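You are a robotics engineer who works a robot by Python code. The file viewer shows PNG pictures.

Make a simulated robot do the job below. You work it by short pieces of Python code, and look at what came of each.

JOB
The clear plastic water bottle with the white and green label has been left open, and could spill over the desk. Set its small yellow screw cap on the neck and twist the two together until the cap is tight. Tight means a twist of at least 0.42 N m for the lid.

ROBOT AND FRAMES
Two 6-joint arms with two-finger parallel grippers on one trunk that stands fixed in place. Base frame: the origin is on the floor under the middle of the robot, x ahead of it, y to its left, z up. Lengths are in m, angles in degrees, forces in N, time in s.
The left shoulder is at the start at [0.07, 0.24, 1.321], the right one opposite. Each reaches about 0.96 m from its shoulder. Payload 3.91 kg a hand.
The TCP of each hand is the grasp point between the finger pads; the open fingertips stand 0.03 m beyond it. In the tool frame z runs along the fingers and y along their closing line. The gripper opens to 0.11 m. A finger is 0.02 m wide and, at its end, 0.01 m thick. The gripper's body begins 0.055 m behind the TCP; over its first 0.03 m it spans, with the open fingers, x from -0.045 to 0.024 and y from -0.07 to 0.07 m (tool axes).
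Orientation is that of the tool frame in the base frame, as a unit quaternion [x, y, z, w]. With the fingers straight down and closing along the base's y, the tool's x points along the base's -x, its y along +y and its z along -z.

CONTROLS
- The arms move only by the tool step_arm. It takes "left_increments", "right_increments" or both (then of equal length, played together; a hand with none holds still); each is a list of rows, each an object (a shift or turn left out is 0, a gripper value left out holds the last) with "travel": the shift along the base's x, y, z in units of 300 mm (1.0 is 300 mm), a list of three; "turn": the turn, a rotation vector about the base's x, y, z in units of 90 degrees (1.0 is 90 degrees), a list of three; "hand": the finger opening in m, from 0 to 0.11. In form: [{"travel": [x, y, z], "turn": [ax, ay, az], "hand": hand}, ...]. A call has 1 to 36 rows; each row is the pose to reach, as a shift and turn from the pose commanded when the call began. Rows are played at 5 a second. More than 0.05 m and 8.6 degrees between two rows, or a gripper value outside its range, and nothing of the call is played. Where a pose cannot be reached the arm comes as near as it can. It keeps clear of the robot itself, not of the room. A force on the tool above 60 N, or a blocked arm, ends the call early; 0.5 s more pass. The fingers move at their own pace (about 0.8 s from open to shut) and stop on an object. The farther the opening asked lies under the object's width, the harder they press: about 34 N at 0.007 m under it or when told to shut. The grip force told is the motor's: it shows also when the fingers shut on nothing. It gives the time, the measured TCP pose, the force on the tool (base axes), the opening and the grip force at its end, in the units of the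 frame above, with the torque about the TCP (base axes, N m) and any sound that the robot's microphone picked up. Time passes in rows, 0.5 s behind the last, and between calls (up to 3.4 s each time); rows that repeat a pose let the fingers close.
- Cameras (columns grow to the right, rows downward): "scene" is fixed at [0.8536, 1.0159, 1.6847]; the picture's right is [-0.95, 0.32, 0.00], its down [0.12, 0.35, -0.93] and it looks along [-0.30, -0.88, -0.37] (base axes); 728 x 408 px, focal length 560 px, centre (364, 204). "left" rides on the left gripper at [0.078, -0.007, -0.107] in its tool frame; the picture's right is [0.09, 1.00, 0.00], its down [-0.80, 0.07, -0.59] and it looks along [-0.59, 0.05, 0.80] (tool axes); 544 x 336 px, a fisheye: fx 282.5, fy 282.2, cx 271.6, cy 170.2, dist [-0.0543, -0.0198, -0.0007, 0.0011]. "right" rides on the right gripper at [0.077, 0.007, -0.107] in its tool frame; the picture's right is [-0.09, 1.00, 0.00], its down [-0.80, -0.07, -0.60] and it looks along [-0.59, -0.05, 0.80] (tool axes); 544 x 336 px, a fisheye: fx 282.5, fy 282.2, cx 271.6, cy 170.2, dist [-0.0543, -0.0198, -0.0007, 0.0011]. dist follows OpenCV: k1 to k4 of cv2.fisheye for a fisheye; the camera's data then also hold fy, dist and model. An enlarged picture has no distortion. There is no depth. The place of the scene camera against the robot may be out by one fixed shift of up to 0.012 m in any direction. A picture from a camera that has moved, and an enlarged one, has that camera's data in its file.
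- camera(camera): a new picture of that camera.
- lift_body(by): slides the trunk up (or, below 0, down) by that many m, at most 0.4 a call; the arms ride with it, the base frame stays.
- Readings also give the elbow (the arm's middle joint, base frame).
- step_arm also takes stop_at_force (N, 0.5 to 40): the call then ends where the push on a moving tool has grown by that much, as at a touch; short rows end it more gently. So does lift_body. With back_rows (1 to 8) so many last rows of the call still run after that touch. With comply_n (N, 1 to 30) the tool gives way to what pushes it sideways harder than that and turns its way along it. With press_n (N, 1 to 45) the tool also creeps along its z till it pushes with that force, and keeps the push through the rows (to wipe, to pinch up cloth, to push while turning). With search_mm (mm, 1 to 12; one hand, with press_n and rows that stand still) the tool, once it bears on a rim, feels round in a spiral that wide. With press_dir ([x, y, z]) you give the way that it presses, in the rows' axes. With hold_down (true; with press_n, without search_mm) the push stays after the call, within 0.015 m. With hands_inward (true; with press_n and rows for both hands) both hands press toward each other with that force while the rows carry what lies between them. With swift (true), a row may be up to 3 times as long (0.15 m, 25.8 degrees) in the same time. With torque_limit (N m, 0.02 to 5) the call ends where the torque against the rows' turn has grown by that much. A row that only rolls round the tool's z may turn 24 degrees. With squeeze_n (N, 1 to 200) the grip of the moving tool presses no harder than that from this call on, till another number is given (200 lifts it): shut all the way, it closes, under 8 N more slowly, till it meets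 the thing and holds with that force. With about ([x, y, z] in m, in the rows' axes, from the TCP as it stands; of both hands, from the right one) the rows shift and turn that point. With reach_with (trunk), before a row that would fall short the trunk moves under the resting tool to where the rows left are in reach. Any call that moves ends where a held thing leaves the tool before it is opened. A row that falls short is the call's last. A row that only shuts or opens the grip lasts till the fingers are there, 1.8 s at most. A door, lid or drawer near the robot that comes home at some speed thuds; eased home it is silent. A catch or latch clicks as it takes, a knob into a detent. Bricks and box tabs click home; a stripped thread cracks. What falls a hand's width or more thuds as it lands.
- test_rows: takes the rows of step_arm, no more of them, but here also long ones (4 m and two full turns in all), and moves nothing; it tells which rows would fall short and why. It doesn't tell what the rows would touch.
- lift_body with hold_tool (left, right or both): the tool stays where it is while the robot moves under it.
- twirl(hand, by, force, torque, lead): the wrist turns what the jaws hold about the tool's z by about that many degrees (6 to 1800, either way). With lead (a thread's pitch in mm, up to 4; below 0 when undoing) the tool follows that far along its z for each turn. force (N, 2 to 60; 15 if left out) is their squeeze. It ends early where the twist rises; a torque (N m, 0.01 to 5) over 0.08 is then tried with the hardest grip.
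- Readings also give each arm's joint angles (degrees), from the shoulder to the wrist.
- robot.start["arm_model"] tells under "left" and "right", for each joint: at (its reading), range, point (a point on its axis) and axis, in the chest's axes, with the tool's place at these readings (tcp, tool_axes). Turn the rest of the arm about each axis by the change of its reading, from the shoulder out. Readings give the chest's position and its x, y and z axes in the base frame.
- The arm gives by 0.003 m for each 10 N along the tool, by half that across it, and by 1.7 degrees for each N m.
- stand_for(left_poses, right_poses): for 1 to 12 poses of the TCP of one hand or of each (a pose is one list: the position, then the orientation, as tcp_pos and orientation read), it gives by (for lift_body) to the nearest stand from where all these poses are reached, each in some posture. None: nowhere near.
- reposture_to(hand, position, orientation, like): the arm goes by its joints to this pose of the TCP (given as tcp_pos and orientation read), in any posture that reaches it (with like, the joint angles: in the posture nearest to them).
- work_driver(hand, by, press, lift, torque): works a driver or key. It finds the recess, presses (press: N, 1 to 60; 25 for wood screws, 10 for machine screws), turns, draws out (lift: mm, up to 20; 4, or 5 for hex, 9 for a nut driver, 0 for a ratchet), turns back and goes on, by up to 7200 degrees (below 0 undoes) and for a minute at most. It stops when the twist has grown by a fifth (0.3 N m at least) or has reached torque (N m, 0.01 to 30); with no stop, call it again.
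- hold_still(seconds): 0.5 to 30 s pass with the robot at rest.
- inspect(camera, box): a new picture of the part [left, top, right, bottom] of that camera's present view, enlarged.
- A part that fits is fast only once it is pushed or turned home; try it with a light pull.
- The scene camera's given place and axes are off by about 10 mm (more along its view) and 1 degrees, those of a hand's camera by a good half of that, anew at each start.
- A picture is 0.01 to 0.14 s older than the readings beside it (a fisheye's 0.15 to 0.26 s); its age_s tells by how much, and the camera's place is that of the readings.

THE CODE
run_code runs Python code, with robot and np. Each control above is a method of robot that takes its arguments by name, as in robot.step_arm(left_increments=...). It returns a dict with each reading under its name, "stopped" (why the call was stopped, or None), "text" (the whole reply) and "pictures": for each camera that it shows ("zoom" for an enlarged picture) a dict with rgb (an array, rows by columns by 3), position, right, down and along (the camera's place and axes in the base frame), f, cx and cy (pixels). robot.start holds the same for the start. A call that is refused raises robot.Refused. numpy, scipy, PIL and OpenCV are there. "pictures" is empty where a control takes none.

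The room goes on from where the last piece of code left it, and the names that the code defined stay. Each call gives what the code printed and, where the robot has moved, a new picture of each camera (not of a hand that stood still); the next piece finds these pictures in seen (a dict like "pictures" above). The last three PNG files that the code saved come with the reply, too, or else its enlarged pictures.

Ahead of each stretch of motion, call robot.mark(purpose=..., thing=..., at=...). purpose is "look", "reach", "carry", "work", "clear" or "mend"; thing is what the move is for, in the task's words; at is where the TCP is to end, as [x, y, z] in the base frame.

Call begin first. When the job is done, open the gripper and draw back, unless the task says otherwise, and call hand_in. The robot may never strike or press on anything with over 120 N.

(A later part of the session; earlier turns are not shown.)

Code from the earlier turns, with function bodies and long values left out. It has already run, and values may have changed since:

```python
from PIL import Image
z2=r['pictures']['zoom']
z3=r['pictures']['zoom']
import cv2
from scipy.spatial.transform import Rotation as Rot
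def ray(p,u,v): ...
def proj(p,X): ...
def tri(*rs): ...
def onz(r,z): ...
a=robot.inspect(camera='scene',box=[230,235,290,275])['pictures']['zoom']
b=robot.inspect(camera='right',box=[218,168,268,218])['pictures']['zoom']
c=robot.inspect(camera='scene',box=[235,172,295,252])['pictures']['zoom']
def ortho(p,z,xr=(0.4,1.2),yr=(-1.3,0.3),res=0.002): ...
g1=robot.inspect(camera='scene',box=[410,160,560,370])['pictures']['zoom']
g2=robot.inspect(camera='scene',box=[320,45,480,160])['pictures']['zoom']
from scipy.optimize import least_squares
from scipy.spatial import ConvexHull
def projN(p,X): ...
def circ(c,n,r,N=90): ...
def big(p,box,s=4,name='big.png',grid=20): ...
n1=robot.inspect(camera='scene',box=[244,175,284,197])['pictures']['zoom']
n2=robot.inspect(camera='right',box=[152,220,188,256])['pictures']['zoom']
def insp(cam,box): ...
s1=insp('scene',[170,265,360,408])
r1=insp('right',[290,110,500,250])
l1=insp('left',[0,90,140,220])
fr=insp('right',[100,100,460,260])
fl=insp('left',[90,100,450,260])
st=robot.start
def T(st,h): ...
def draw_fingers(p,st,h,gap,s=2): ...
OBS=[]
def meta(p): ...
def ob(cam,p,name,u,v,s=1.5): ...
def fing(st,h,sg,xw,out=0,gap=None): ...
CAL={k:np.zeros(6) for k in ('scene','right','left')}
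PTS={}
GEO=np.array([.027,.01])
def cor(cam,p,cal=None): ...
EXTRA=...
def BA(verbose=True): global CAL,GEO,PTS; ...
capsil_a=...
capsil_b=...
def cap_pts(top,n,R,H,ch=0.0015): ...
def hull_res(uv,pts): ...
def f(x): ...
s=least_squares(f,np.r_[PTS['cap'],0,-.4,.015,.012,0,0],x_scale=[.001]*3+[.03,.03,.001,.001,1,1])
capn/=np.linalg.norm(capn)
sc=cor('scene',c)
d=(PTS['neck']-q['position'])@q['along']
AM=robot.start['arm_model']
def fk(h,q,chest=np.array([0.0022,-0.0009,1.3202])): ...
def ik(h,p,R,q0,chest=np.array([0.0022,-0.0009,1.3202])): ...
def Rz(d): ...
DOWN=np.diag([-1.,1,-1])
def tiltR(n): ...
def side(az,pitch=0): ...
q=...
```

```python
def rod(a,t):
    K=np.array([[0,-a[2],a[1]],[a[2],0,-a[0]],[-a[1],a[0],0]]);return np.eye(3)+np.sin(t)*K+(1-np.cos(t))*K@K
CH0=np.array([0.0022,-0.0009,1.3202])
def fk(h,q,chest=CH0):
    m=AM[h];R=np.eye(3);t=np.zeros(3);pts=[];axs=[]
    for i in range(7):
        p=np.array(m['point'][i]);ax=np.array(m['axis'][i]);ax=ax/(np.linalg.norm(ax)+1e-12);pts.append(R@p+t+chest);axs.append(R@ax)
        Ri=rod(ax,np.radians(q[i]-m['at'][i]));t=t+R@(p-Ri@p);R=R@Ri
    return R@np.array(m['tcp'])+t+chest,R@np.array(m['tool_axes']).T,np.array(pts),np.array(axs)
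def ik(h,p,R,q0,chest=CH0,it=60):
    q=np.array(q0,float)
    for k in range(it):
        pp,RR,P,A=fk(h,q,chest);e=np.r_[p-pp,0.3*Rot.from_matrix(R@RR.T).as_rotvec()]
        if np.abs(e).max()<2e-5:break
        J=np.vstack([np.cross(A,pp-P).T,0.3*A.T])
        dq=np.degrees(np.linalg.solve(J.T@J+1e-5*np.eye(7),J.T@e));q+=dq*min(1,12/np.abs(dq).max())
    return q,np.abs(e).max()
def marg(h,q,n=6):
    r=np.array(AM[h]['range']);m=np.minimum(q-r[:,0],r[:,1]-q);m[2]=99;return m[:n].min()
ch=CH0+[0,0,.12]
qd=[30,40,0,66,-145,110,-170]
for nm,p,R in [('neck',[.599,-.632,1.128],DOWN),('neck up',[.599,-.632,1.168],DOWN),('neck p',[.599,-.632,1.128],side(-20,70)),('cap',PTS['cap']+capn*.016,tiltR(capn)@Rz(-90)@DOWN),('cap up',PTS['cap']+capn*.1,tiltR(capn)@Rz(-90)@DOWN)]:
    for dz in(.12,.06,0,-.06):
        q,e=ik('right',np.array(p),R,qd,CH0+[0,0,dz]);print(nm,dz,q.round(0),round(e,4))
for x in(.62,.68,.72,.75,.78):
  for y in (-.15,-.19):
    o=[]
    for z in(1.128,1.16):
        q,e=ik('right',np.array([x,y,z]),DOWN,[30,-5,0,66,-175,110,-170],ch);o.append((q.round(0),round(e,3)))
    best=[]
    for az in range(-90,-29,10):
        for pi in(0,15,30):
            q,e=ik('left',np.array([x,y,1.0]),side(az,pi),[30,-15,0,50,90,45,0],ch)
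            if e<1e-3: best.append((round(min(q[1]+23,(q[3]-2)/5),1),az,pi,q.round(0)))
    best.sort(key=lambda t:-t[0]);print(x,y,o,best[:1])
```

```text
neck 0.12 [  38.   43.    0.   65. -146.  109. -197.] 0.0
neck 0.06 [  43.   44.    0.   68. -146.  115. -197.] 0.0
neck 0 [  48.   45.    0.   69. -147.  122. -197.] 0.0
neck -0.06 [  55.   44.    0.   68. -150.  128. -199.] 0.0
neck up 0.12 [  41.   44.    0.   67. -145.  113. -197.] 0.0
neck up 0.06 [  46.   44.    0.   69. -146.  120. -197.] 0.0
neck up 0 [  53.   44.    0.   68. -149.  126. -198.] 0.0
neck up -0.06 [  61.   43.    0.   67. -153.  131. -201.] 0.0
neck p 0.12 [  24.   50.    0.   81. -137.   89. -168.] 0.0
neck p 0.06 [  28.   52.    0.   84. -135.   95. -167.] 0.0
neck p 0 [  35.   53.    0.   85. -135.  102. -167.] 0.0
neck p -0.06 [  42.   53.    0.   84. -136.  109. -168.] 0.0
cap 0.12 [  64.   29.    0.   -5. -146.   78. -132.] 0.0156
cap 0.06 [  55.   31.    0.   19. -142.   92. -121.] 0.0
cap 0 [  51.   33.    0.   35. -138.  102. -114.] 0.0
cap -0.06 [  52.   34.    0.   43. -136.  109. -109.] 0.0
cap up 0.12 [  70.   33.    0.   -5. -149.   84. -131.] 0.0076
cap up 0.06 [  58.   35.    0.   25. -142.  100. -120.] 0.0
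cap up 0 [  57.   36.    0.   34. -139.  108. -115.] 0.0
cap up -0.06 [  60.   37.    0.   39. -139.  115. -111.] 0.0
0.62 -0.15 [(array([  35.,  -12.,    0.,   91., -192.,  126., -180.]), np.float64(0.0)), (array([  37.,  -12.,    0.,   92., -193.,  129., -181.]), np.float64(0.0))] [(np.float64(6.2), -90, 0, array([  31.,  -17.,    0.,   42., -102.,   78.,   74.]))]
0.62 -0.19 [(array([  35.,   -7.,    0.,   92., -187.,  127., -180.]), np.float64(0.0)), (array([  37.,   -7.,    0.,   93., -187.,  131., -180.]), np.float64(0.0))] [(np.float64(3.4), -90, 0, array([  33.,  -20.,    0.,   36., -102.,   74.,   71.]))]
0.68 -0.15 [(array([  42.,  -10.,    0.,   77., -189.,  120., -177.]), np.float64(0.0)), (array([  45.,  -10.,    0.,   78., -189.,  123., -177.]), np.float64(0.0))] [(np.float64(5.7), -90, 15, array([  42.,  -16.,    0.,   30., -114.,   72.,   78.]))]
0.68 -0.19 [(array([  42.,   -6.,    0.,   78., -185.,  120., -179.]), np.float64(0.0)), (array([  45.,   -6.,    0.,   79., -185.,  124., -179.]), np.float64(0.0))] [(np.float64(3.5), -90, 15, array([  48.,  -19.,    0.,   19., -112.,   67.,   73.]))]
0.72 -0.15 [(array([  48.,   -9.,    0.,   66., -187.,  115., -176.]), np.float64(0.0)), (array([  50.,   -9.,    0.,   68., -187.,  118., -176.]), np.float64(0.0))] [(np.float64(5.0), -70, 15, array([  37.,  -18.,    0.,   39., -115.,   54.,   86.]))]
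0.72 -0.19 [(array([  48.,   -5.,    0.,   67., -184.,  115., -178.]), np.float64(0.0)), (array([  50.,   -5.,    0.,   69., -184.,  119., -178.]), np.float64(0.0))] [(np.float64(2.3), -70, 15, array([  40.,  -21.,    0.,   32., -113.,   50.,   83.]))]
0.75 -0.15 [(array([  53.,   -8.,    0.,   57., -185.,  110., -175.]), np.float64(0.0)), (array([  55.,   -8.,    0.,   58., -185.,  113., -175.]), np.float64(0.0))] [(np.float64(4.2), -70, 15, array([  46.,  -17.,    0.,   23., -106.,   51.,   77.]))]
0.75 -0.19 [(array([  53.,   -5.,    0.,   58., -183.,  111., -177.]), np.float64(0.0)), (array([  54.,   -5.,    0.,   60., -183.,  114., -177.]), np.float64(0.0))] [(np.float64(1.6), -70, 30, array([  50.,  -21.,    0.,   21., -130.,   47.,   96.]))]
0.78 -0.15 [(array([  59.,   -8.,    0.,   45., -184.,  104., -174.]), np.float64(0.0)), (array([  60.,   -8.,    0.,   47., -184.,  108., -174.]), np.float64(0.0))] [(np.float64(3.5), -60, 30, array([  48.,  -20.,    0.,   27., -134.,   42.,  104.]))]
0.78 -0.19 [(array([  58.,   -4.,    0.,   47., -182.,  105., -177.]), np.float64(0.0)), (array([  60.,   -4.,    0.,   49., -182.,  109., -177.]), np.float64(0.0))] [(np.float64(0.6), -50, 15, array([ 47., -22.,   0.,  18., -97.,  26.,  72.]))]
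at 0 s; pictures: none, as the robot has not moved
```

```python
for nm,uv,z in [('atp foot',(188,220),.903),('atp foot',(202,330),.903),('atp corner',(197,378),.903),('atp top',(165,340),.95),('atp top',(150,162),.95)]: print(nm,onz(ray(cor('scene',s1),*uv),z))
print('button',tri(ray(cor('scene',s1),90,178),ray(cor('left',l1),376,445)))
print('atp',onz(ray(cor('left',l1),360,382),.903),onz(ray(cor('right',r1),178,349),.903))
print('phone',onz(ray(cor('scene',z3),289,218),.903),onz(ray(cor('scene',z3),284,175),.91))
def pose(p,R): return [float(v) for v in list(p)+list(Rot.from_matrix(R).as_quat())]
W=np.array([.77,-.16,0])
for yaw in (0,45,90,150,-45,-90,-150):
    print(yaw,robot.stand_for(right_poses=[pose(W+[0,0,1.128],Rz(yaw)@DOWN),pose(W+[0,0,1.16],Rz(yaw)@DOWN)])['text'])
print('cap',robot.stand_for(right_poses=[pose(PTS['cap']+capn*.014,tiltR(capn)@Rz(-90)@DOWN)])['text'])
print('left',robot.stand_for(left_poses=[pose(W+[0,0,1.0],side(-65,25))],right_poses=[pose(W+[0,0,1.16],DOWN)])['text'])
for dz in (.12,.09):
 for az in(-50,-60,-70,-80):
  for pi in(15,25,35):
    q,e=ik('left',W+[0,0,1.0],side(az,pi),[30,-15,0,50,60,-45,-90],CH0+[0,0,dz]);print(dz,az,pi,q.round(0),round(e,4))
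```

```text
atp foot [ 0.8341 -0.1386  0.903 ]
atp foot [0.8342 0.0054 0.903 ]
atp corner [0.8417 0.0574 0.903 ]
atp top [0.8599 0.0692 0.95  ]
atp top [ 0.8584 -0.1604  0.95  ]
button (array([ 0.9035, -0.1192,  0.9694]), [np.float64(0.0006899083488797482), np.float64(0.0006899083488797247)])
atp [ 0.8441 -0.1625  0.903 ] [ 0.8427 -0.1606  0.903 ]
phone [ 0.8495 -0.4344  0.903 ] [ 0.8501 -0.6037  0.91  ]
0 by: 0.1
45 by: 0.1
90 by: 0.1
150 by: 0.1
-45 by: 0.1
-90 by: 0.1
-150 by: 0.1
cap by: -0.2
left by: None
0.12 -50 15 [ 39. -21.   0.  34.  68. -31. -93.] 0.0
0.12 -50 25 [ 39. -22.   0.  38.  42. -34. -70.] 0.0
0.12 -50 35 [ 42. -23.   0.  38.  24. -40. -54.] 0.0
0.12 -60 15 [  46.  -19.    0.   23.   75.  -40. -102.] 0.0
0.12 -60 25 [ 45. -20.   0.  29.  53. -41. -82.] 0.0
0.12 -60 35 [ 47. -21.   0.  30.  35. -45. -67.] 0.0
0.12 -70 15 [  57.  -17.    0.    2.   85.  -47. -115.] 0.0091
0.12 -70 25 [ 53. -18.   0.  16.  61. -47. -94.] 0.0019
0.12 -70 35 [ 57. -19.   0.  12.  49. -47. -84.] 0.0
0.12 -80 15 [  59.  -15.    0.    2.   79.  -55. -113.] 0.0217
0.12 -80 25 [  61.  -16.    0.    2.   66.  -52. -103.] 0.0181
0.12 -80 35 [ 62. -18.   0.   4.  51. -52. -92.] 0.0168
0.09 -50 15 [ 37. -22.   0.  42.  58. -34. -82.] 0.0
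0.09 -50 25 [ 38. -23.   0.  45.  36. -38. -63.] 0.0
0.09 -50 35 [ 41. -24.   0.  44.  21. -45. -50.] 0.0
0.09 -60 15 [ 42. -20.   0.  34.  65. -43. -90.] 0.0
0.09 -60 25 [ 43. -21.   0.  38.  46. -45. -74.] 0.0
0.09 -60 35 [ 45. -22.   0.  38.  31. -50. -62.] 0.0
0.09 -70 15 [  52.  -17.    0.   17.   75.  -50. -103.] 0.0
0.09 -70 25 [ 50. -19.   0.  26.  56. -51. -86.] 0.0
0.09 -70 35 [ 51. -20.   0.  27.  41. -54. -74.] 0.0
0.09 -80 15 [  60.  -16.    0.    2.   78.  -57. -111.] 0.0132
0.09 -80 25 [  62.  -17.    0.    3.   66.  -54. -101.] 0.0092
0.09 -80 35 [ 61. -18.   0.   9.  50. -55. -89.] 0.0073
at 0 s; pictures: scene
```

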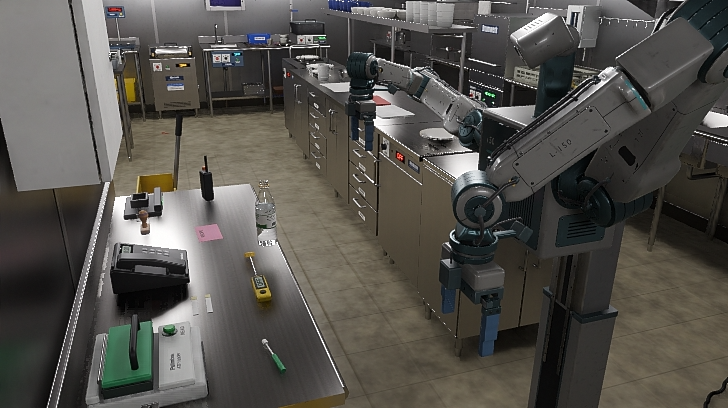

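```python
for x,y in [(.765,-.14),(.765,-.12),(.765,-.10),(.765,-.08)]:
    W=np.array([x,y,0])
    print(x,y,'right',robot.stand_for(right_poses=[pose(W+[0,0,1.128],DOWN),pose(W+[0,0,1.16],DOWN)])['text'])
    for az,pi in [(-45,15),(-45,25),(-55,15),(-55,25),(-65,25)]:
        q,e=ik('left',W+[0,0,1.0],side(az,pi),[30,-15,0,50,60,-45,-90],CH0+[0,0,.1])
        print('  ',az,pi,q.round(0),robot.stand_for(left_poses=[pose(W+[0,0,1.0],side(az,pi))],right_poses=[pose(W+[0,0,1.14],DOWN)])['text'])
def cur(h,r): return np.array(r[h+'_tcp_pos']),Rot.from_quat(r[h+'_orientation']).as_matrix()
def row(p0,R0,p,R,g=None):
    d={'travel':[float(v) for v in (np.array(p)-p0)/.3],'turn':[float(v) for v in Rot.from_matrix(R@R0.T).as_rotvec()/(np.pi/2)]}
    if g is not None:d['hand']=float(g)
    return d
p0,R0=cur('right',st)
print(robot.test_rows(right_increments=[row(p0,R0,PTS['cap']+capn*.014,tiltR(capn)@Rz(-90)@DOWN)])['text'])
print(robot.test_rows(right_increments=[row(p0,R0,[.57,-.62,1.2],side(-20,70))])['text'])
```

```text
0.765 -0.14 right by: 0.1
   -45 15 [ 33. -22.   0.  47.  54. -31. -79.] by: None
   -45 25 [ 34. -23.   0.  50.  32. -36. -58.] by: None
   -55 15 [ 37. -19.   0.  42.  62. -40. -86.] by: None
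   -55 25 [ 38. -21.   0.  45.  42. -44. -70.] by: None
   -65 25 [ 43. -18.   0.  36.  51. -51. -80.] by: None
0.765 -0.12 right by: 0.1
   -45 15 [ 32. -21.   0.  50.  54. -33. -77.] by: None
   -45 25 [ 33. -22.   0.  53.  33. -38. -59.] by: None
   -55 15 [ 36. -18.   0.  44.  62. -42. -85.] by: None
   -55 25 [ 37. -19.   0.  48.  43. -46. -69.] by: None
   -65 25 [ 42. -17.   0.  40.  51. -53. -79.] by: None
0.765 -0.1 right by: 0.1
   -45 15 [ 31. -19.   0.  53.  54. -34. -76.] by: None
   -45 25 [ 32. -20.   0.  55.  34. -40. -59.] by: None
   -55 15 [ 35. -16.   0.  47.  62. -44. -84.] by: 0.1
   -55 25 [ 36. -18.   0.  50.  44. -48. -69.] by: None
   -65 25 [ 41. -15.   0.  42.  52. -55. -79.] by: None
0.765 -0.08 right by: 0.1
   -45 15 [ 30. -17.   0.  55.  55. -36. -76.] by: None
   -45 25 [ 31. -19.   0.  57.  35. -42. -59.] by: None
   -55 15 [ 34. -15.   0.  49.  62. -45. -83.] by: 0.1
   -55 25 [ 35. -16.   0.  52.  45. -49. -69.] by: 0.1
   -65 25 [ 40. -14.   0.  44.  52. -57. -78.] by: 0.1
right hand would fall short: row 1 (row 1: joint 1 at its end (1 is at the shoulder); short by 0.099 m and 19.0 degrees; another posture of the arm reaches the last pose; with reach_with the robot looks for a place from which the rows are in reach)
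every row is in reach
at 0 s; pictures: scene
```

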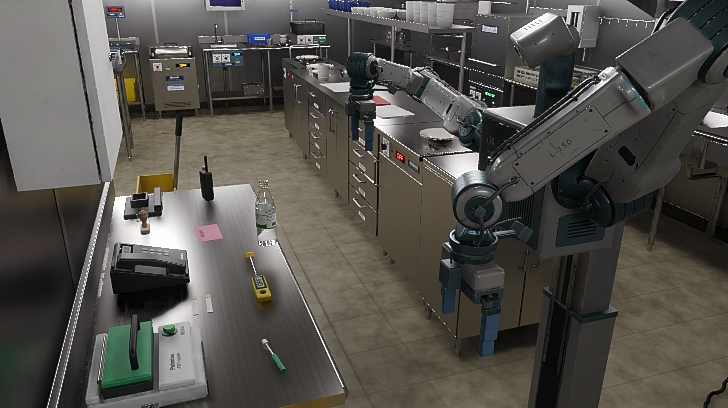

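```python
ch=CH0+[0,0,.11];W=np.array([.765,-.09,0])
def jpath(h,q0,q1,ch):
    P=np.array([fk(h,q0+(q1-q0)*s,ch)[0] for s in np.linspace(0,1,21)]);d=P[-1]-P[0]
    t=np.clip((P-P[0])@d/(d@d),0,1);return np.linalg.norm(P-P[0]-np.outer(t,d),axis=1).max().round(3),P.min(0),P.max(0)
RN=side(-20,70)
for p in ([.555,-.616,1.23],[.50,-.60,1.23],[.56,-.618,1.27]):
    q,e=ik('right',np.array(p),RN,[30,50,0,80,43,-95,12],ch);print(p,q.round(0),jpath('right',np.array(st['right_joint angles']),q,ch))
RL=side(-55,15)
for back,up in [(.12,.0),(.16,.05),(.2,.1),(.25,.1),(.3,.15)]:
    p=W+[0,0,1.0]-RL[:,2]*back+[0,0,up]
    q,e=ik('left',p,RL,[30,-15,0,50,60,-45,-90],ch);print(p,q.round(0),jpath('left',np.array(st['left_joint angles']),q,ch),fk('left',q,ch)[2][3])
q,e=ik('left',W+[0,0,1.0],RL,[30,-15,0,50,60,-45,-90],ch);print(q,fk('left',q,ch)[2])
q,e=ik('right',W+[0,0,1.12],side(0,70),[30,-15,0,60,0,-95,0],ch);print(q,fk('right',q,ch)[2])
```

```text
[0.555, -0.616, 1.23] [ 23.  62.   0.  95.  56. -97.  22.] (np.float64(0.319), array([ 0.3423, -0.6551,  1.23  ]), array([ 0.6354, -0.3226,  1.6152]))
[0.5, -0.6, 1.23] [ -2.  89.   0. 105.  76. -72.  37.] (np.float64(0.267), array([ 0.3423, -0.599 ,  1.2305]), array([ 0.6163, -0.3065,  1.5399]))
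[0.56, -0.618, 1.27] [  30.   61.    0.   94.   55. -103.   21.] (np.float64(0.329), array([ 0.3423, -0.6641,  1.27  ]), array([ 0.6293, -0.3243,  1.6432]))
[0.6985 0.0049 1.0311] [ 21.  -9.   0.  75.  59. -56. -72.] (np.float64(0.244), array([0.448 , 0.0049, 1.0071]), array([0.6985, 0.5085, 1.3262])) [0.2336 0.1733 1.0605]
[0.6764 0.0366 1.0914] [ 19.  -7.   0.  88.  56. -63. -61.] (np.float64(0.198), array([0.448 , 0.0366, 1.0644]), array([0.6764, 0.4731, 1.3246])) [0.2214 0.1905 1.0526]
[0.6542 0.0682 1.1518] [ 19.  -3.   0.  99.  55. -69. -51.] (np.float64(0.16), array([0.448 , 0.0682, 1.1199]), array([0.6542, 0.4482, 1.3246])) [0.2214 0.2163 1.0502]
[0.6265 0.1078 1.1647] [ 16.   3.   0. 105.  60. -70. -48.] (np.float64(0.135), array([0.448 , 0.1078, 1.1401]), array([0.6265, 0.4341, 1.3246])) [0.2035 0.2621 1.0434]
[0.5988 0.1474 1.2276] [ 18.  12.   0. 114.  65. -72. -37.] (np.float64(0.101), array([0.448 , 0.1474, 1.197 ]), array([0.5988, 0.4178, 1.3246])) [0.2107 0.3239 1.0547]
[ 34.9225 -15.3992   0.      45.7595  63.9428 -43.8    -85.9321] [[0.0697 0.1656 1.4309]
 [0.0697 0.2398 1.4309]
 [0.1377 0.2071 1.3338]
 [0.3129 0.1308 1.1187]
 [0.4216 0.1056 1.0833]
 [0.6597 0.0603 1.0492]
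 [0.6902 0.0168 1.035 ]]
[ 45.5001 -15.4617   0.      67.9706 -13.9319 -94.2834   5.7575] [[ 0.0697 -0.166   1.4311]
 [ 0.0697 -0.2402  1.4311]
 [ 0.1544 -0.2075  1.3482]
 [ 0.3662 -0.131   1.169 ]
 [ 0.4781 -0.1145  1.1983]
 [ 0.7001 -0.0901  1.2986]
 [ 0.7189 -0.09    1.2469]]
at 0 s; pictures: none, as the robot has not moved
```

```python
pre=np.array([.555,-.616,1.23])
robot.mark(purpose='reach',thing='water bottle (its neck)',at=[.595,-.631,1.118])
r=robot.lift_body(by=0.11);print(r['text'])
try:
    r=robot.reposture_to(hand='right',position=pre.tolist(),orientation=Rot.from_matrix(RN).as_quat().tolist(),like=[23,62,0,95,56,-97,22]);print(r['text'])
except robot.Refused as e: print('refused',e)
```

```text
clock: 2.1
left_tcp_pos: [0.4519, 0.3767, 1.3226]
left_orientation: [0.001, 1.0, 0.001, 0.0]
left_force: [-0.4, 0.7, -0.8]
left_ft_torque: [0.03, -0.03, -0.02]
left_finger_gap: 0.1107
left_finger_force: 0.0
left_joint angles: [-17.3, 144.2, 0.0, 122.0, 131.7, -48.3, 24.5]
left_elbow: [0.1885, 0.4808, 1.7445]
right_tcp_pos: [0.346, -0.44, 1.3975]
right_orientation: [0.0, 1.0, 0.001, -0.001]
right_force: [-0.9, 0.0, -0.7]
right_ft_torque: [0.0, 0.02, 0.01]
right_finger_gap: 0.11
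right_finger_force: 0.0
right_joint angles: [25.2, 97.8, 0.0, 128.6, -68.0, 104.7, -140.2]
right_elbow: [0.0618, -0.6433, 1.4894]
trunk travel left (down, up): [-0.926, 0.014]
chest position: [0.0034, -0.0021, 1.4303]
chest axes: [[1.0, 0.0, -0.0027], [0.0, 1.0, 0.0009], [0.0027, -0.0009, 1.0]]
clock: 8.1
left_tcp_pos: [0.451, 0.377, 1.323]
left_orientation: [0.001, 1.0, 0.001, 0.0]
left_force: [0.4, 0.4, 0.1]
left_ft_torque: [0.01, -0.01, -0.01]
left_finger_gap: 0.1107
left_finger_force: 0.0
left_joint angles: [-17.1, 144.2, 0.0, 122.0, 131.7, -48.6, 24.5]
left_elbow: [0.1884, 0.4784, 1.7413]
right_tcp_pos: [0.5554, -0.6169, 1.2308]
right_orientation: [0.173, 0.969, -0.03, 0.171]
right_force: [0.1, -0.5, -0.5]
right_ft_torque: [0.0, -0.01, 0.0]
right_finger_gap: 0.11
right_finger_force: 0.1
right_joint angles: [22.9, 62.8, 0.0, 95.3, 56.4, -96.8, 23.0]
right_elbow: [0.1621, -0.6064, 1.2657]
trunk travel left (down, up): [-0.926, 0.014]
chest position: [0.0036, -0.0008, 1.4303]
chest axes: [[1.0, 0.0, -0.0023], [0.0, 1.0, 0.0007], [0.0023, -0.0007, 1.0]]
at 8 s; pictures: scene, right, left
```

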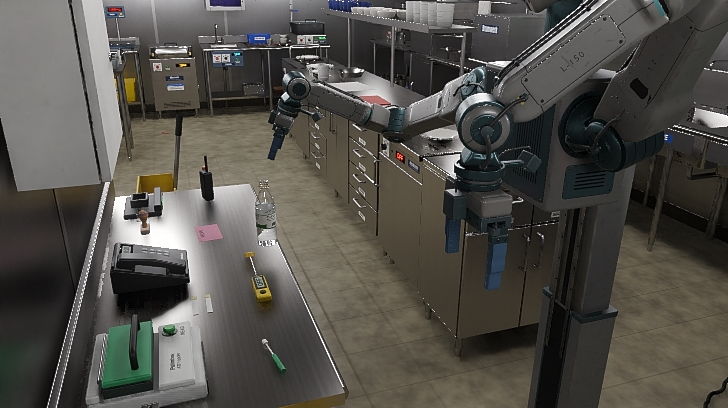

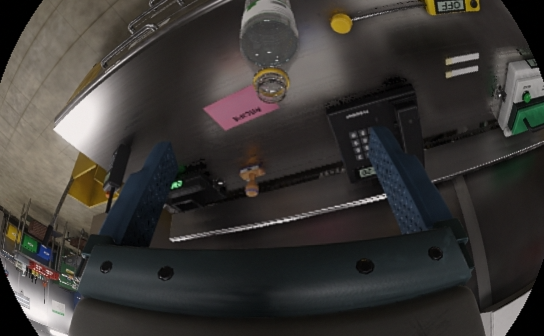

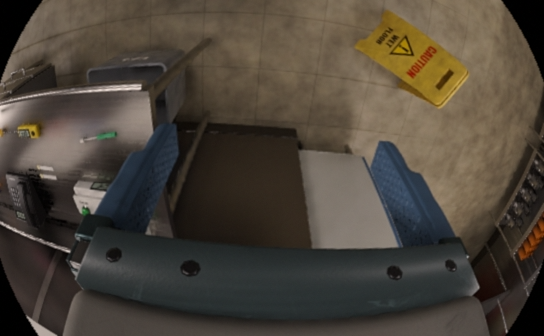

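```python
st1=r
n3=insp('right',[242,55,302,115]); r2=insp('right',[320,0,500,110]); g3=insp('scene',[230,90,330,200])
for n in('neck','ring'): print(n,proj(cor('right',n3),PTS[n]))
for n in('cap','Ay','Aw','By','Bw','tb'): print(n,proj(cor('right',r2),PTS[n]))
print(proj(cor('scene',g3),fing(st1,'right',1,0,.008)(GEO)),proj(cor('right',seen['right']),PTS['note']))
```

```text
neck [263.4173 339.2367]
ring [260.4175 269.9046]
cap [ 36.9602 322.777 ]
Ay [232.3438 355.9967]
Aw [325.6948 322.8193]
By [226.6838 381.422 ]
Bw [312.8663 352.3529]
tb [374.2584 178.0536]
[329.9661 253.3937] [278.6549 108.0853]
at 8 s; pictures: 057_zoom.png, 058_zoom.png, 059_zoom.png
```

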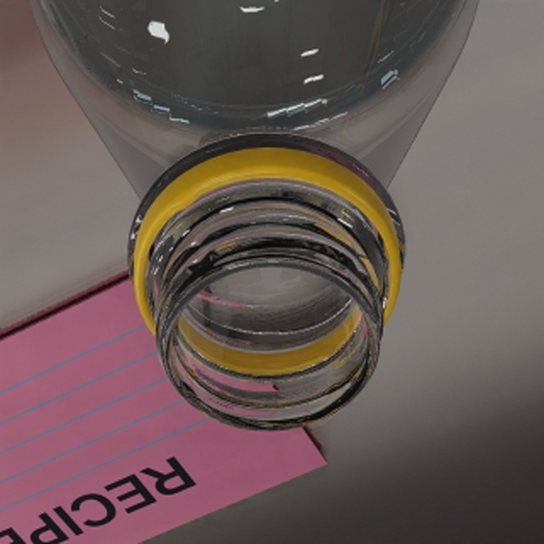

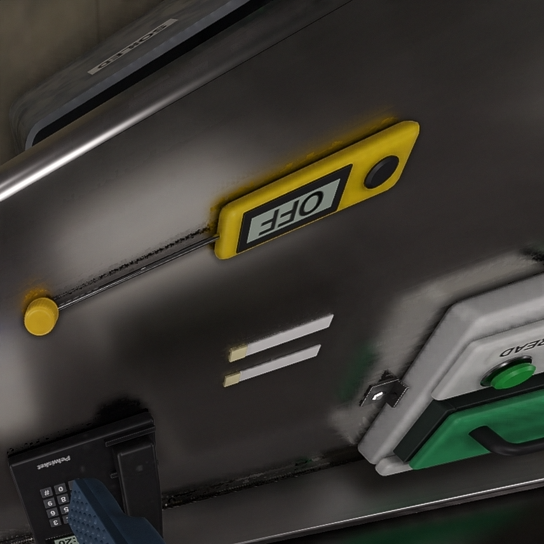

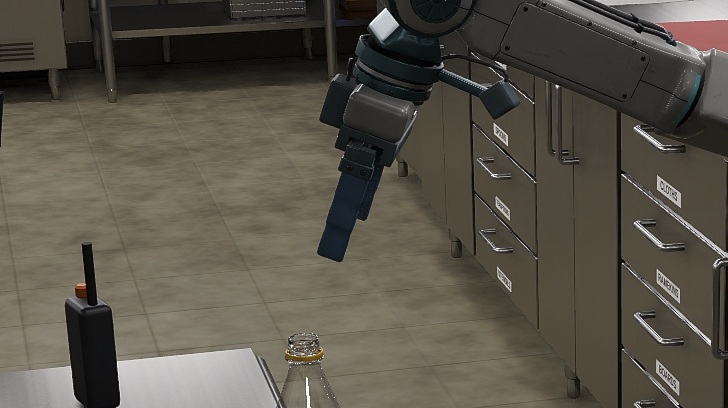

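```python
ob('right',n3,'neck',269.5,342.5,3);ob('right',n3,'ring',268,264,4);ob('right',n3,'note',327,463,4)
for n,u,v in [('cap',40,321),('Ay',237,354),('Aw',331.5,320),('By',231.5,379.5),('Bw',318.5,350),('tb',381,174)]: ob('right',r2,n,u,v)
ob('scene',g3,fing(st1,'right',1,0,.008),329.5,258,2)
BA()
from scipy.interpolate import CubicSpline, PchipInterpolator
from scipy.spatial.transform import Slerp
CMD={'right':(pre.copy(),RN.copy())}
def path(h,wps,v=0.035,w=7.0,g=None,n=None,ease=True):
    """smooth path through waypoints [(p,R)], v m per row at the peak"""
    p0,R0=CMD[h];P=np.array([p0]+[np.array(x[0],float) for x in wps]);RR=Rot.from_matrix([R0]+[x[1] for x in wps])
    d=np.maximum(np.linalg.norm(np.diff(P,axis=0),axis=1)/v,np.degrees((RR[1:]*RR[:-1].inv()).magnitude())/w)+1e-6
    t=np.r_[0,np.cumsum(d)];sp=PchipInterpolator(t,P);sl=Slerp(t,RR)
    N=n or max(2,int(np.ceil(t[-1]*(1.35 if ease else 1))))
    u=(np.arange(N)+.5)/N;vel=np.minimum(1,np.minimum(u,1-u)/.25) if ease else np.ones(N)
    s=np.minimum(np.cumsum(vel)/vel.sum()*t[-1],t[-1])
    rows=[row(p0,R0,sp(x),sl(x).as_matrix(),g) for x in s]
    return rows,(P[-1],RR[-1].as_matrix())
def brief(r,hs=('right',)):
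    print('t',r.get('clock'),'stopped:',r['stopped'],'chest',r.get('chest position'))
    for h in hs: print(h,r[h+'_tcp_pos'],r[h+'_orientation'],'F',r[h+'_force'],'T',r[h+'_ft_torque'],'gap',r[h+'_finger_gap'],r[h+'_finger_force'],r[h+'_joint angles'])
    for l in r['text'].splitlines():
        if not l.startswith(('left_','right_','chest','trunk','clock')) or 'mean' in l: print('  >',l)
def go(h,wps,v=0.035,w=7.0,g=None,n=None,ease=True,**kw):
    rows,end=path(h,wps,v,w,g,n,ease)
    t=robot.test_rows(**{h+'_increments':rows})['text']
    if 'every row is in reach' not in t: raise RuntimeError(t)
    r=robot.step_arm(**{h+'_increments':rows},**kw)
    CMD[h]=end if not r['stopped'] else cur(h,r)
    brief(r,(h,));return r
G1=PTS['neck']-[0,0,.008]-RN[:,2]*.012;print(G1)
print(robot.test_rows(right_increments=path('right',[(G1,RN)])[0])['text'])
```

```text
scene [ 0.0137  0.0038  0.0012  0.0092  0.0064 -0.008 ] [0.0038 0.004  0.0054 0.0029 0.0026 0.0036]
right [-0.0009 -0.0061  0.0016  0.0028  0.008  -0.0058] [0.0006 0.0016 0.0017 0.0031 0.0027 0.0024]
left [-0.0038 -0.005   0.0048  0.0027  0.0047  0.0004] [0.0007 0.0018 0.002  0.0063 0.0026 0.0031]
geo [0.0272 0.0092] [0.0022 0.0003]
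Aw [ 0.8067 -0.2629  0.9049] [0.0023 0.0019 0.0029]
Ay [ 0.8072 -0.3468  0.9048] [0.0023 0.0018 0.0028]
Bw [ 0.8417 -0.2633  0.9049] [0.0024 0.0019 0.0029]
By [ 0.8418 -0.3465  0.9051] [0.0024 0.0019 0.0029]
cap [ 0.6681 -0.543   0.9204] [0.0017 0.0013 0.0028]
dc [0.5711 0.1302 0.9034] [0.002  0.0019 0.0032]
neck [ 0.5989 -0.631   1.1139] [0.0012 0.0007 0.0023]
note [ 0.806  -0.7012  0.9049] [0.0022 0.0018 0.0029]
ring [ 0.5988 -0.6309  1.1009] [0.0012 0.0008 0.0024]
sg [0.6779 0.0319 0.9099] [0.0022 0.0023 0.0032]
sh [ 0.6977 -0.0876  0.9095] [0.0022 0.0035 0.0039]
tb [ 0.6678 -0.2889  0.926 ] [0.0019 0.0017 0.0028]
rms 0.5173672060122386 [(24, 'right', 'neck', array([-1.1,  2. ]))]
[ 0.595  -0.6296  1.1172]
every row is in reach
at 8 s; pictures: scene
```

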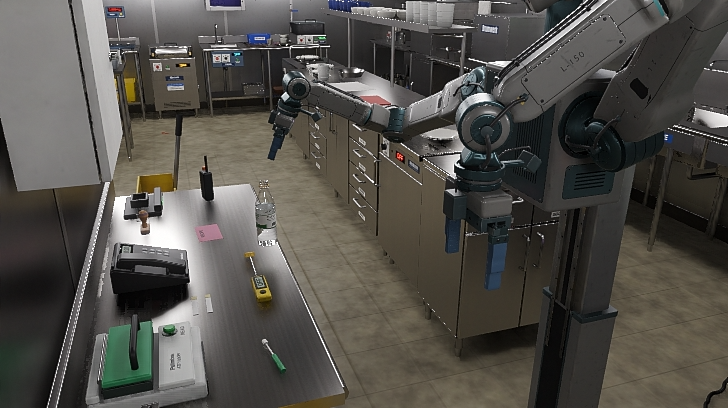

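```python
robot.mark(purpose='reach',thing='water bottle (its neck)',at=G1.tolist())
r=st2=go('right',[(G1,RN)],v=0.02,g=0.05)
n4=insp('right',[212,100,332,220]); g4=insp('scene',[234,155,294,205])
for n in('neck','ring'): print(n,proj(cor('right',n4),PTS[n]))
for sg in(-1,1):
    for xw in (1,-1): print(sg,xw,proj(cor('right',n4),fing(r,'right',sg,xw)(GEO)))
print(proj(cor('scene',g4),fing(r,'right',1,0,.008)(GEO)))
```

```text
t 10.3 stopped: None chest [0.0041, -0.0007, 1.4303]
right [0.5933, -0.6306, 1.1162] [0.172, 0.97, -0.029, 0.168] F [0.3, -0.7, 0.3] T [-0.02, 0.03, 0.03] gap 0.0504 0.0 [22.4, 51.0, 0.0, 83.2, 44.3, -88.7, 13.9]
  > right joints allow a turn about the tool's z of: [150.0, -180.0]
neck [273.5551 375.1284]
ring [270.6397 279.3171]
-1 1 [ 41.7004 179.873 ]
-1 -1 [ 68.597  304.5073]
1 1 [463.5651 150.378 ]
1 -1 [461.326  278.8606]
[339.1666 300.3421]
at 10 s; pictures: scene, right, 064_zoom.png, 065_zoom.png
```

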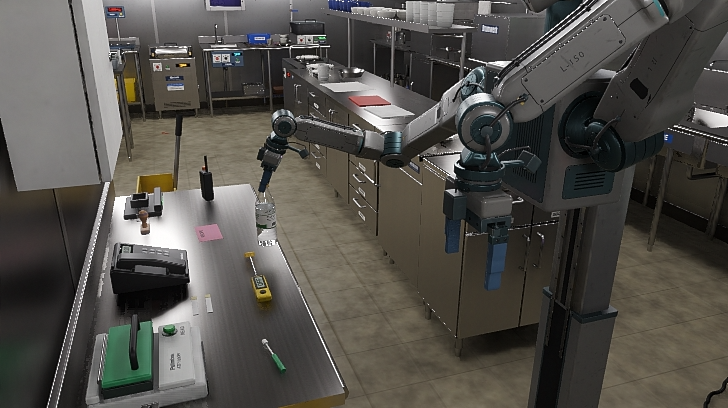

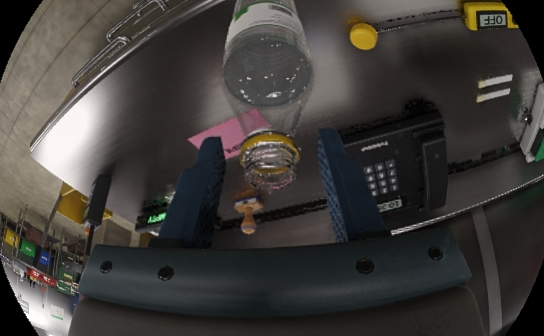

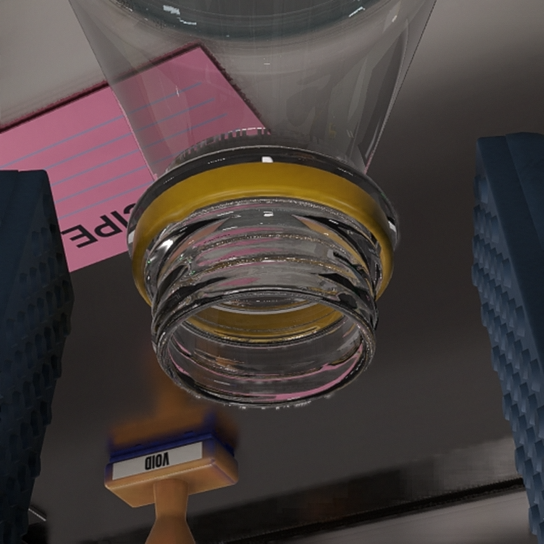

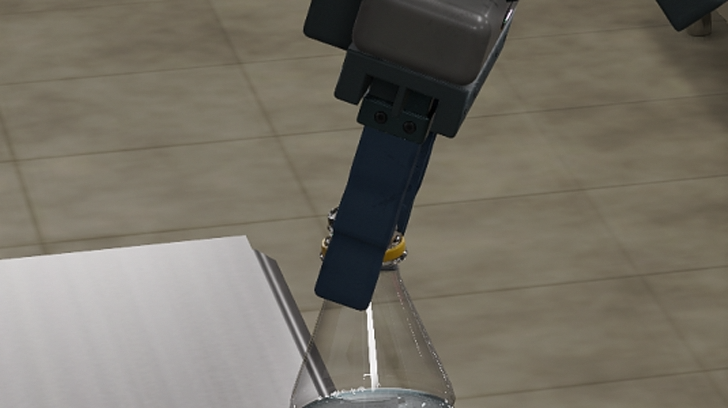

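```python
rr=robot.inspect(camera='right',box=[212,100,332,220]);print(rr['text']);n4=rr['pictures']['zoom']
for n in('neck','ring'): print(n,proj(cor('right',n4),PTS[n]))
r3=insp('right',[338,10,388,60])
robot.mark(purpose='reach',thing='water bottle (its neck)',at=G1.tolist())
r=st3=robot.step_arm(right_increments=[{'hand':0.0}],squeeze_n=22);brief(r)
n5=insp('right',[212,100,332,220])
```

```text
4.34 times; it has an f, cx and cy of its own
neck [273.5551 375.1284]
ring [270.6397 279.3171]
t 11.6 stopped: None chest [0.0039, -0.0009, 1.4303]
right [0.5935, -0.6305, 1.1157] [0.173, 0.97, -0.03, 0.17] F [-1.1, -0.1, -0.2] T [-0.04, 0.03, 0.01] gap 0.0273 20.3 [22.2, 51.0, 0.0, 83.3, 44.2, -88.4, 13.9]
  > left_mean force: [0.07, 0.05, -0.22]
  > right_mean force: [-0.19, -0.02, -0.08]
  > right joints allow a turn about the tool's z of: [150.0, -180.0]
at 12 s; pictures: scene, right, 067_zoom.png, 068_zoom.png, 070_zoom.png
```

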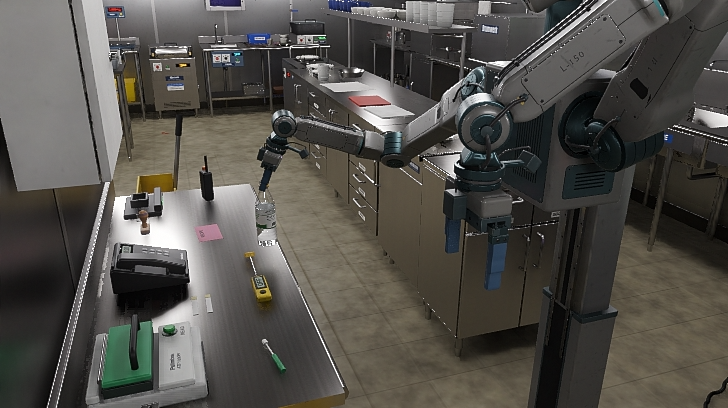

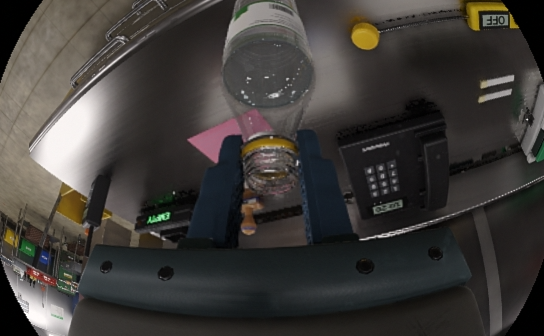

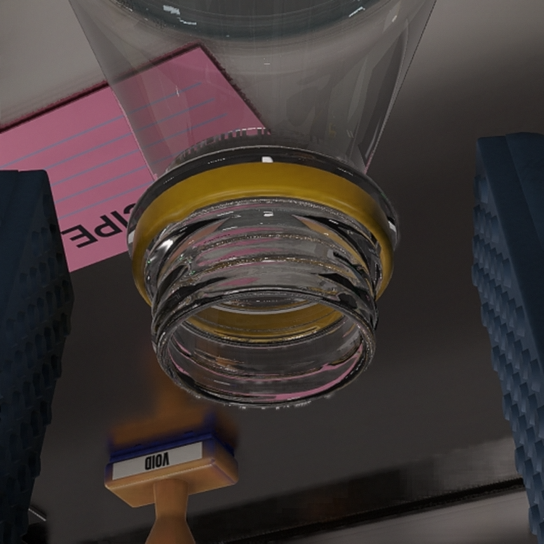

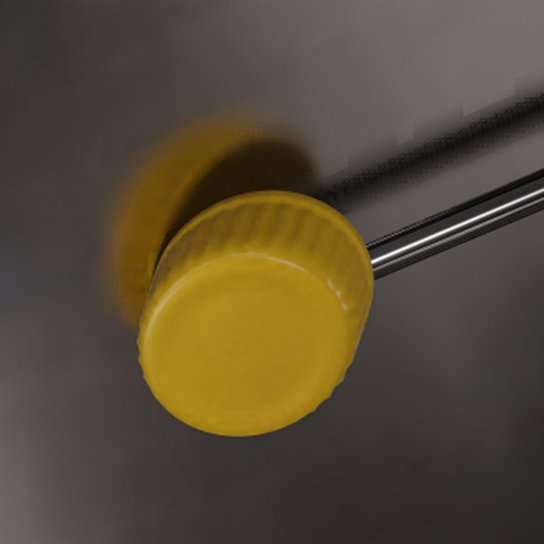

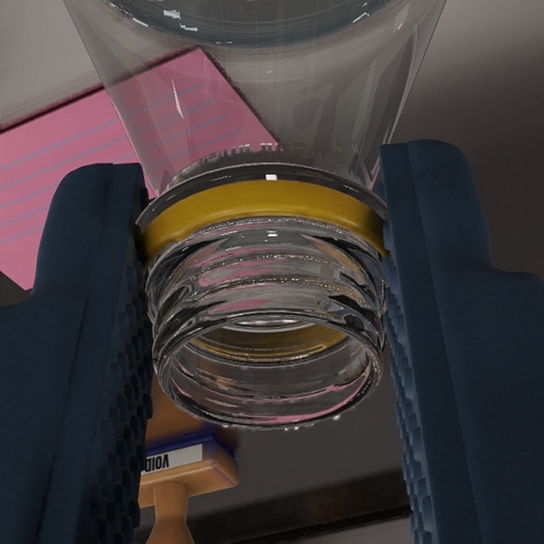

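```python
r4=insp('right',[338,10,388,60]);r5=insp('right',[400,0,544,130])
HOME=PTS['neck'].copy()
RW=side(-10,70)
off=RN.T@(G1-HOME);G2=np.array([W[0],W[1],HOME[2]])+RW@off
robot.mark(purpose='carry',thing='water bottle, to where the left hand can hold it',at=G2.tolist())
r=go('right',[(G1+[0,0,.025],RN),(G1+[.012,.005,.06],RN)],v=0.02)
assert not r['stopped'] and r['right_force'][2]<-1.5 and r['right_finger_gap']>.024
r=go('right',[([.68,-.42,G1[2]+.062],side(-16,70)),(G2+[-.008,-.07,.06],RW),(G2+[0,0,.035],RW),(G2+[0,0,.008],RW)],v=0.03)
g5=insp('scene',[160,230,300,390])
```

```text
t 13.2 stopped: None chest [0.0041, -0.0027, 1.4297]
right [0.6054, -0.6256, 1.1774] [0.173, 0.97, -0.029, 0.17] F [-0.5, -0.5, -3.9] T [0.01, 0.0, -0.01] gap 0.0273 19.6 [29.2, 51.1, 0.0, 84.4, 43.8, -96.1, 13.9]
  > right joints allow a turn about the tool's z of: [150.0, -180.0]
t 19.4 stopped: None chest [0.0066, 0.0028, 1.4298]
right [0.7609, -0.0881, 1.1257] [0.085, 0.981, -0.014, 0.174] F [0.2, 0.2, -3.3] T [0.01, 0.02, 0.03] gap 0.0269 19.5 [45.2, -17.0, 0.0, 70.1, -18.6, -96.2, 14.8]
  > right joints allow a turn about the tool's z of: [150.0, -180.0]
at 19 s; pictures: scene, right, 072_zoom.png, 073_zoom.png, 078_zoom.png
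```

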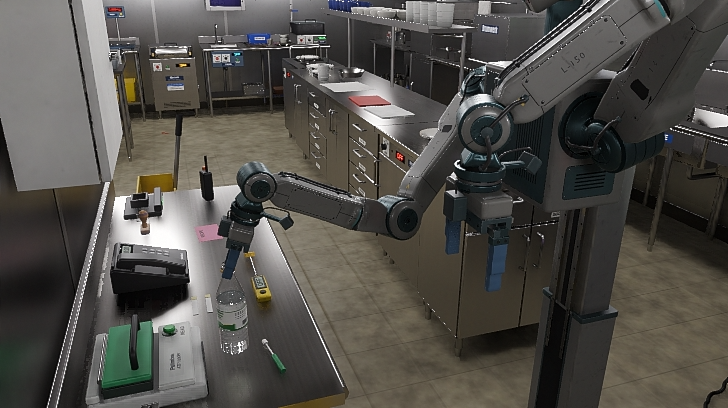

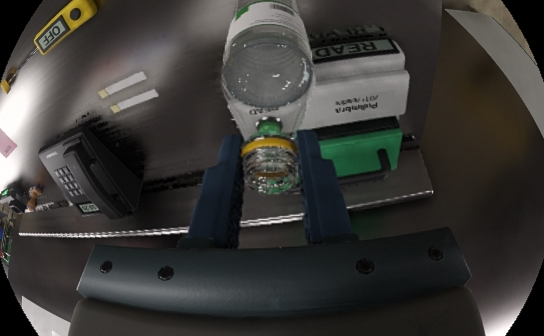

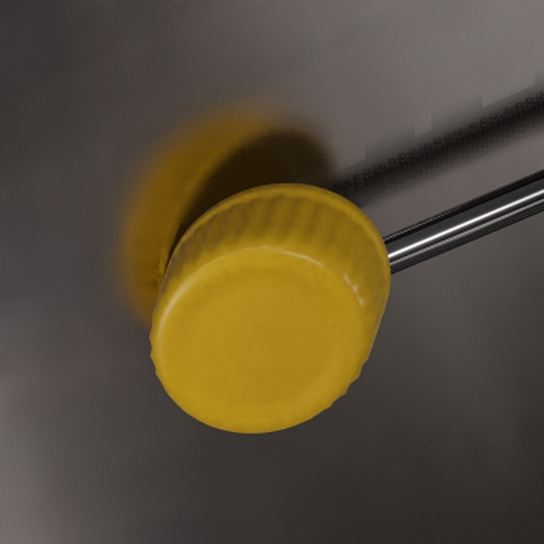

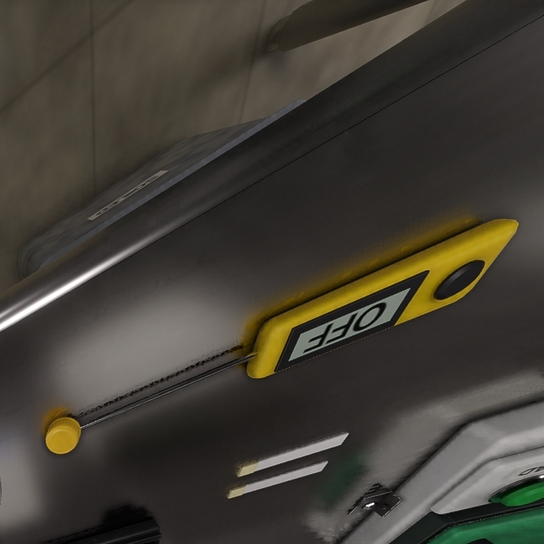

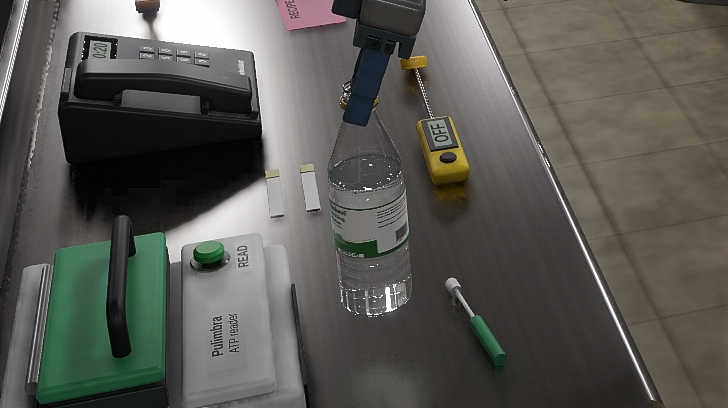

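```python
r=go('right',[(G2+[0,0,-.004],RW)],n=6,ease=False,stop_at_force=3)
```

```text
t 21.4 stopped: stopped in row 6 (right hand): the force on the tool changed by as much as was asked; the commanded pose now lies on the row's line, as far along as the tool got chest [0.0068, 0.0029, 1.4298]
right [0.7609, -0.0893, 1.1166] [0.085, 0.981, -0.012, 0.172] F [0.1, 0.2, -2.1] T [0.05, 0.04, -0.01] gap 0.0269 19.9 [44.4, -16.7, 0.0, 69.9, -18.3, -95.5, 14.8]
  > right joints allow a turn about the tool's z of: [150.0, -180.0]
  > stopped in row 6 (right hand): the force on the tool changed by as much as was asked; the commanded pose now lies on the row's line, as far along as the tool got
at 21 s; pictures: scene, right
```

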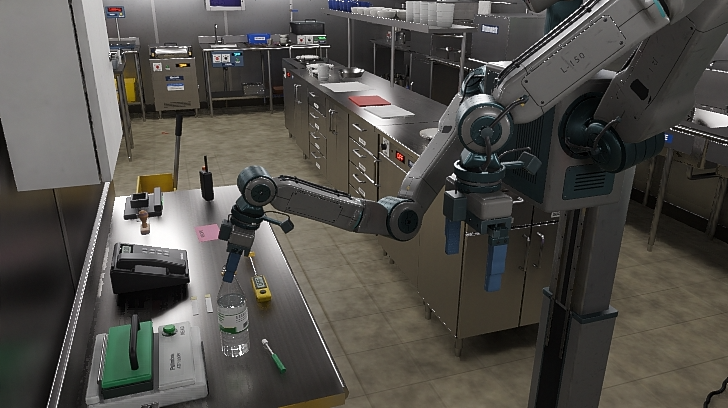

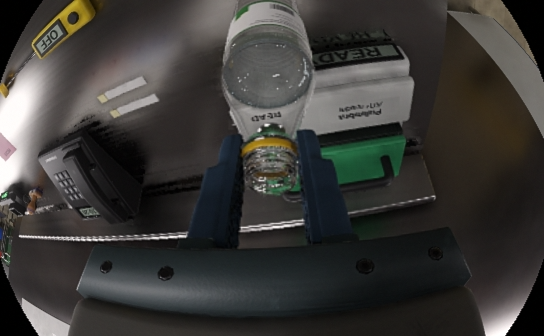

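```python
d=[0,0,-.001/.3]
r=robot.step_arm(right_increments=[{'travel':d},{'travel':d}]);brief(r)
st4=r;n6=insp('right',[212,100,332,220]);g6=insp('scene',[200,245,260,305])
assert r['right_force'][2]>-1.5
robot.mark(purpose='clear',thing='water bottle',at=r['right_tcp_pos'])
r=st5=robot.step_arm(right_increments=[{'hand':0.052}]);brief(r)
CMD['right']=(np.array([G2[0],G2[1],r['right_tcp_pos'][2]]),RW)
n7=insp('right',[212,100,332,220]);r6=insp('right',[0,0,170,140])
```

```text
t 21.9 stopped: None chest [0.0059, 0.0024, 1.4296]
right [0.7609, -0.0892, 1.1165] [0.085, 0.981, -0.015, 0.173] F [-1.1, 0.0, -2.0] T [-0.06, 0.04, 0.0] gap 0.0269 19.6 [44.5, -16.8, 0.0, 69.6, -18.5, -95.4, 14.8]
  > right joints allow a turn about the tool's z of: [150.0, -180.0]
Traceback (most recent call last):
  File "code20", line 5, in <module>
    assert r['right_force'][2]>-1.5
           ^^^^^^^^^^^^^^^^^^^^^^^^
AssertionError
at 22 s; pictures: scene, 084_zoom.png, 085_zoom.png
```

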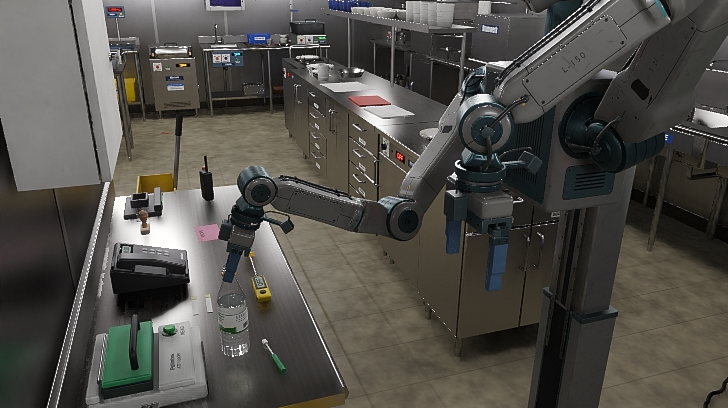

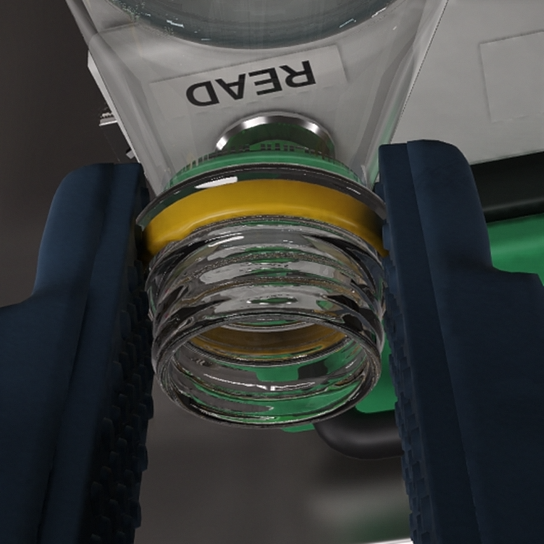

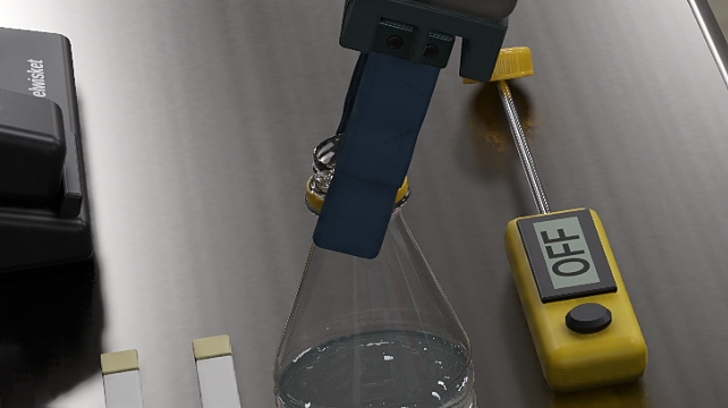

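```python
d=[0,0,-.0015/.3]
r=st5=robot.step_arm(right_increments=[{'travel':d},{'travel':d},{'travel':d,'hand':0.052}]);brief(r)
CMD['right']=(np.array([G2[0],G2[1],r['right_tcp_pos'][2]]),RW)
n7=insp('right',[212,100,332,220]);r6=insp('right',[0,0,170,140]);g7=insp('scene',[200,245,260,305])
```

```text
t 24.1 stopped: None chest [0.0047, 0.0016, 1.4295]
right [0.7609, -0.0902, 1.1131] [0.085, 0.981, -0.017, 0.172] F [0.3, -0.3, -0.2] T [-0.03, 0.04, 0.01] gap 0.0522 0.0 [44.6, -16.7, 0.0, 69.0, -18.6, -94.9, 15.0]
  > left_mean force: [0.05, 0.09, 0.02]
  > right_mean force: [-0.2, -0.1, 0.77]
  > right joints allow a turn about the tool's z of: [150.0, -180.0]
at 24 s; pictures: scene, right, 088_zoom.png, 089_zoom.png, 090_zoom.png
```

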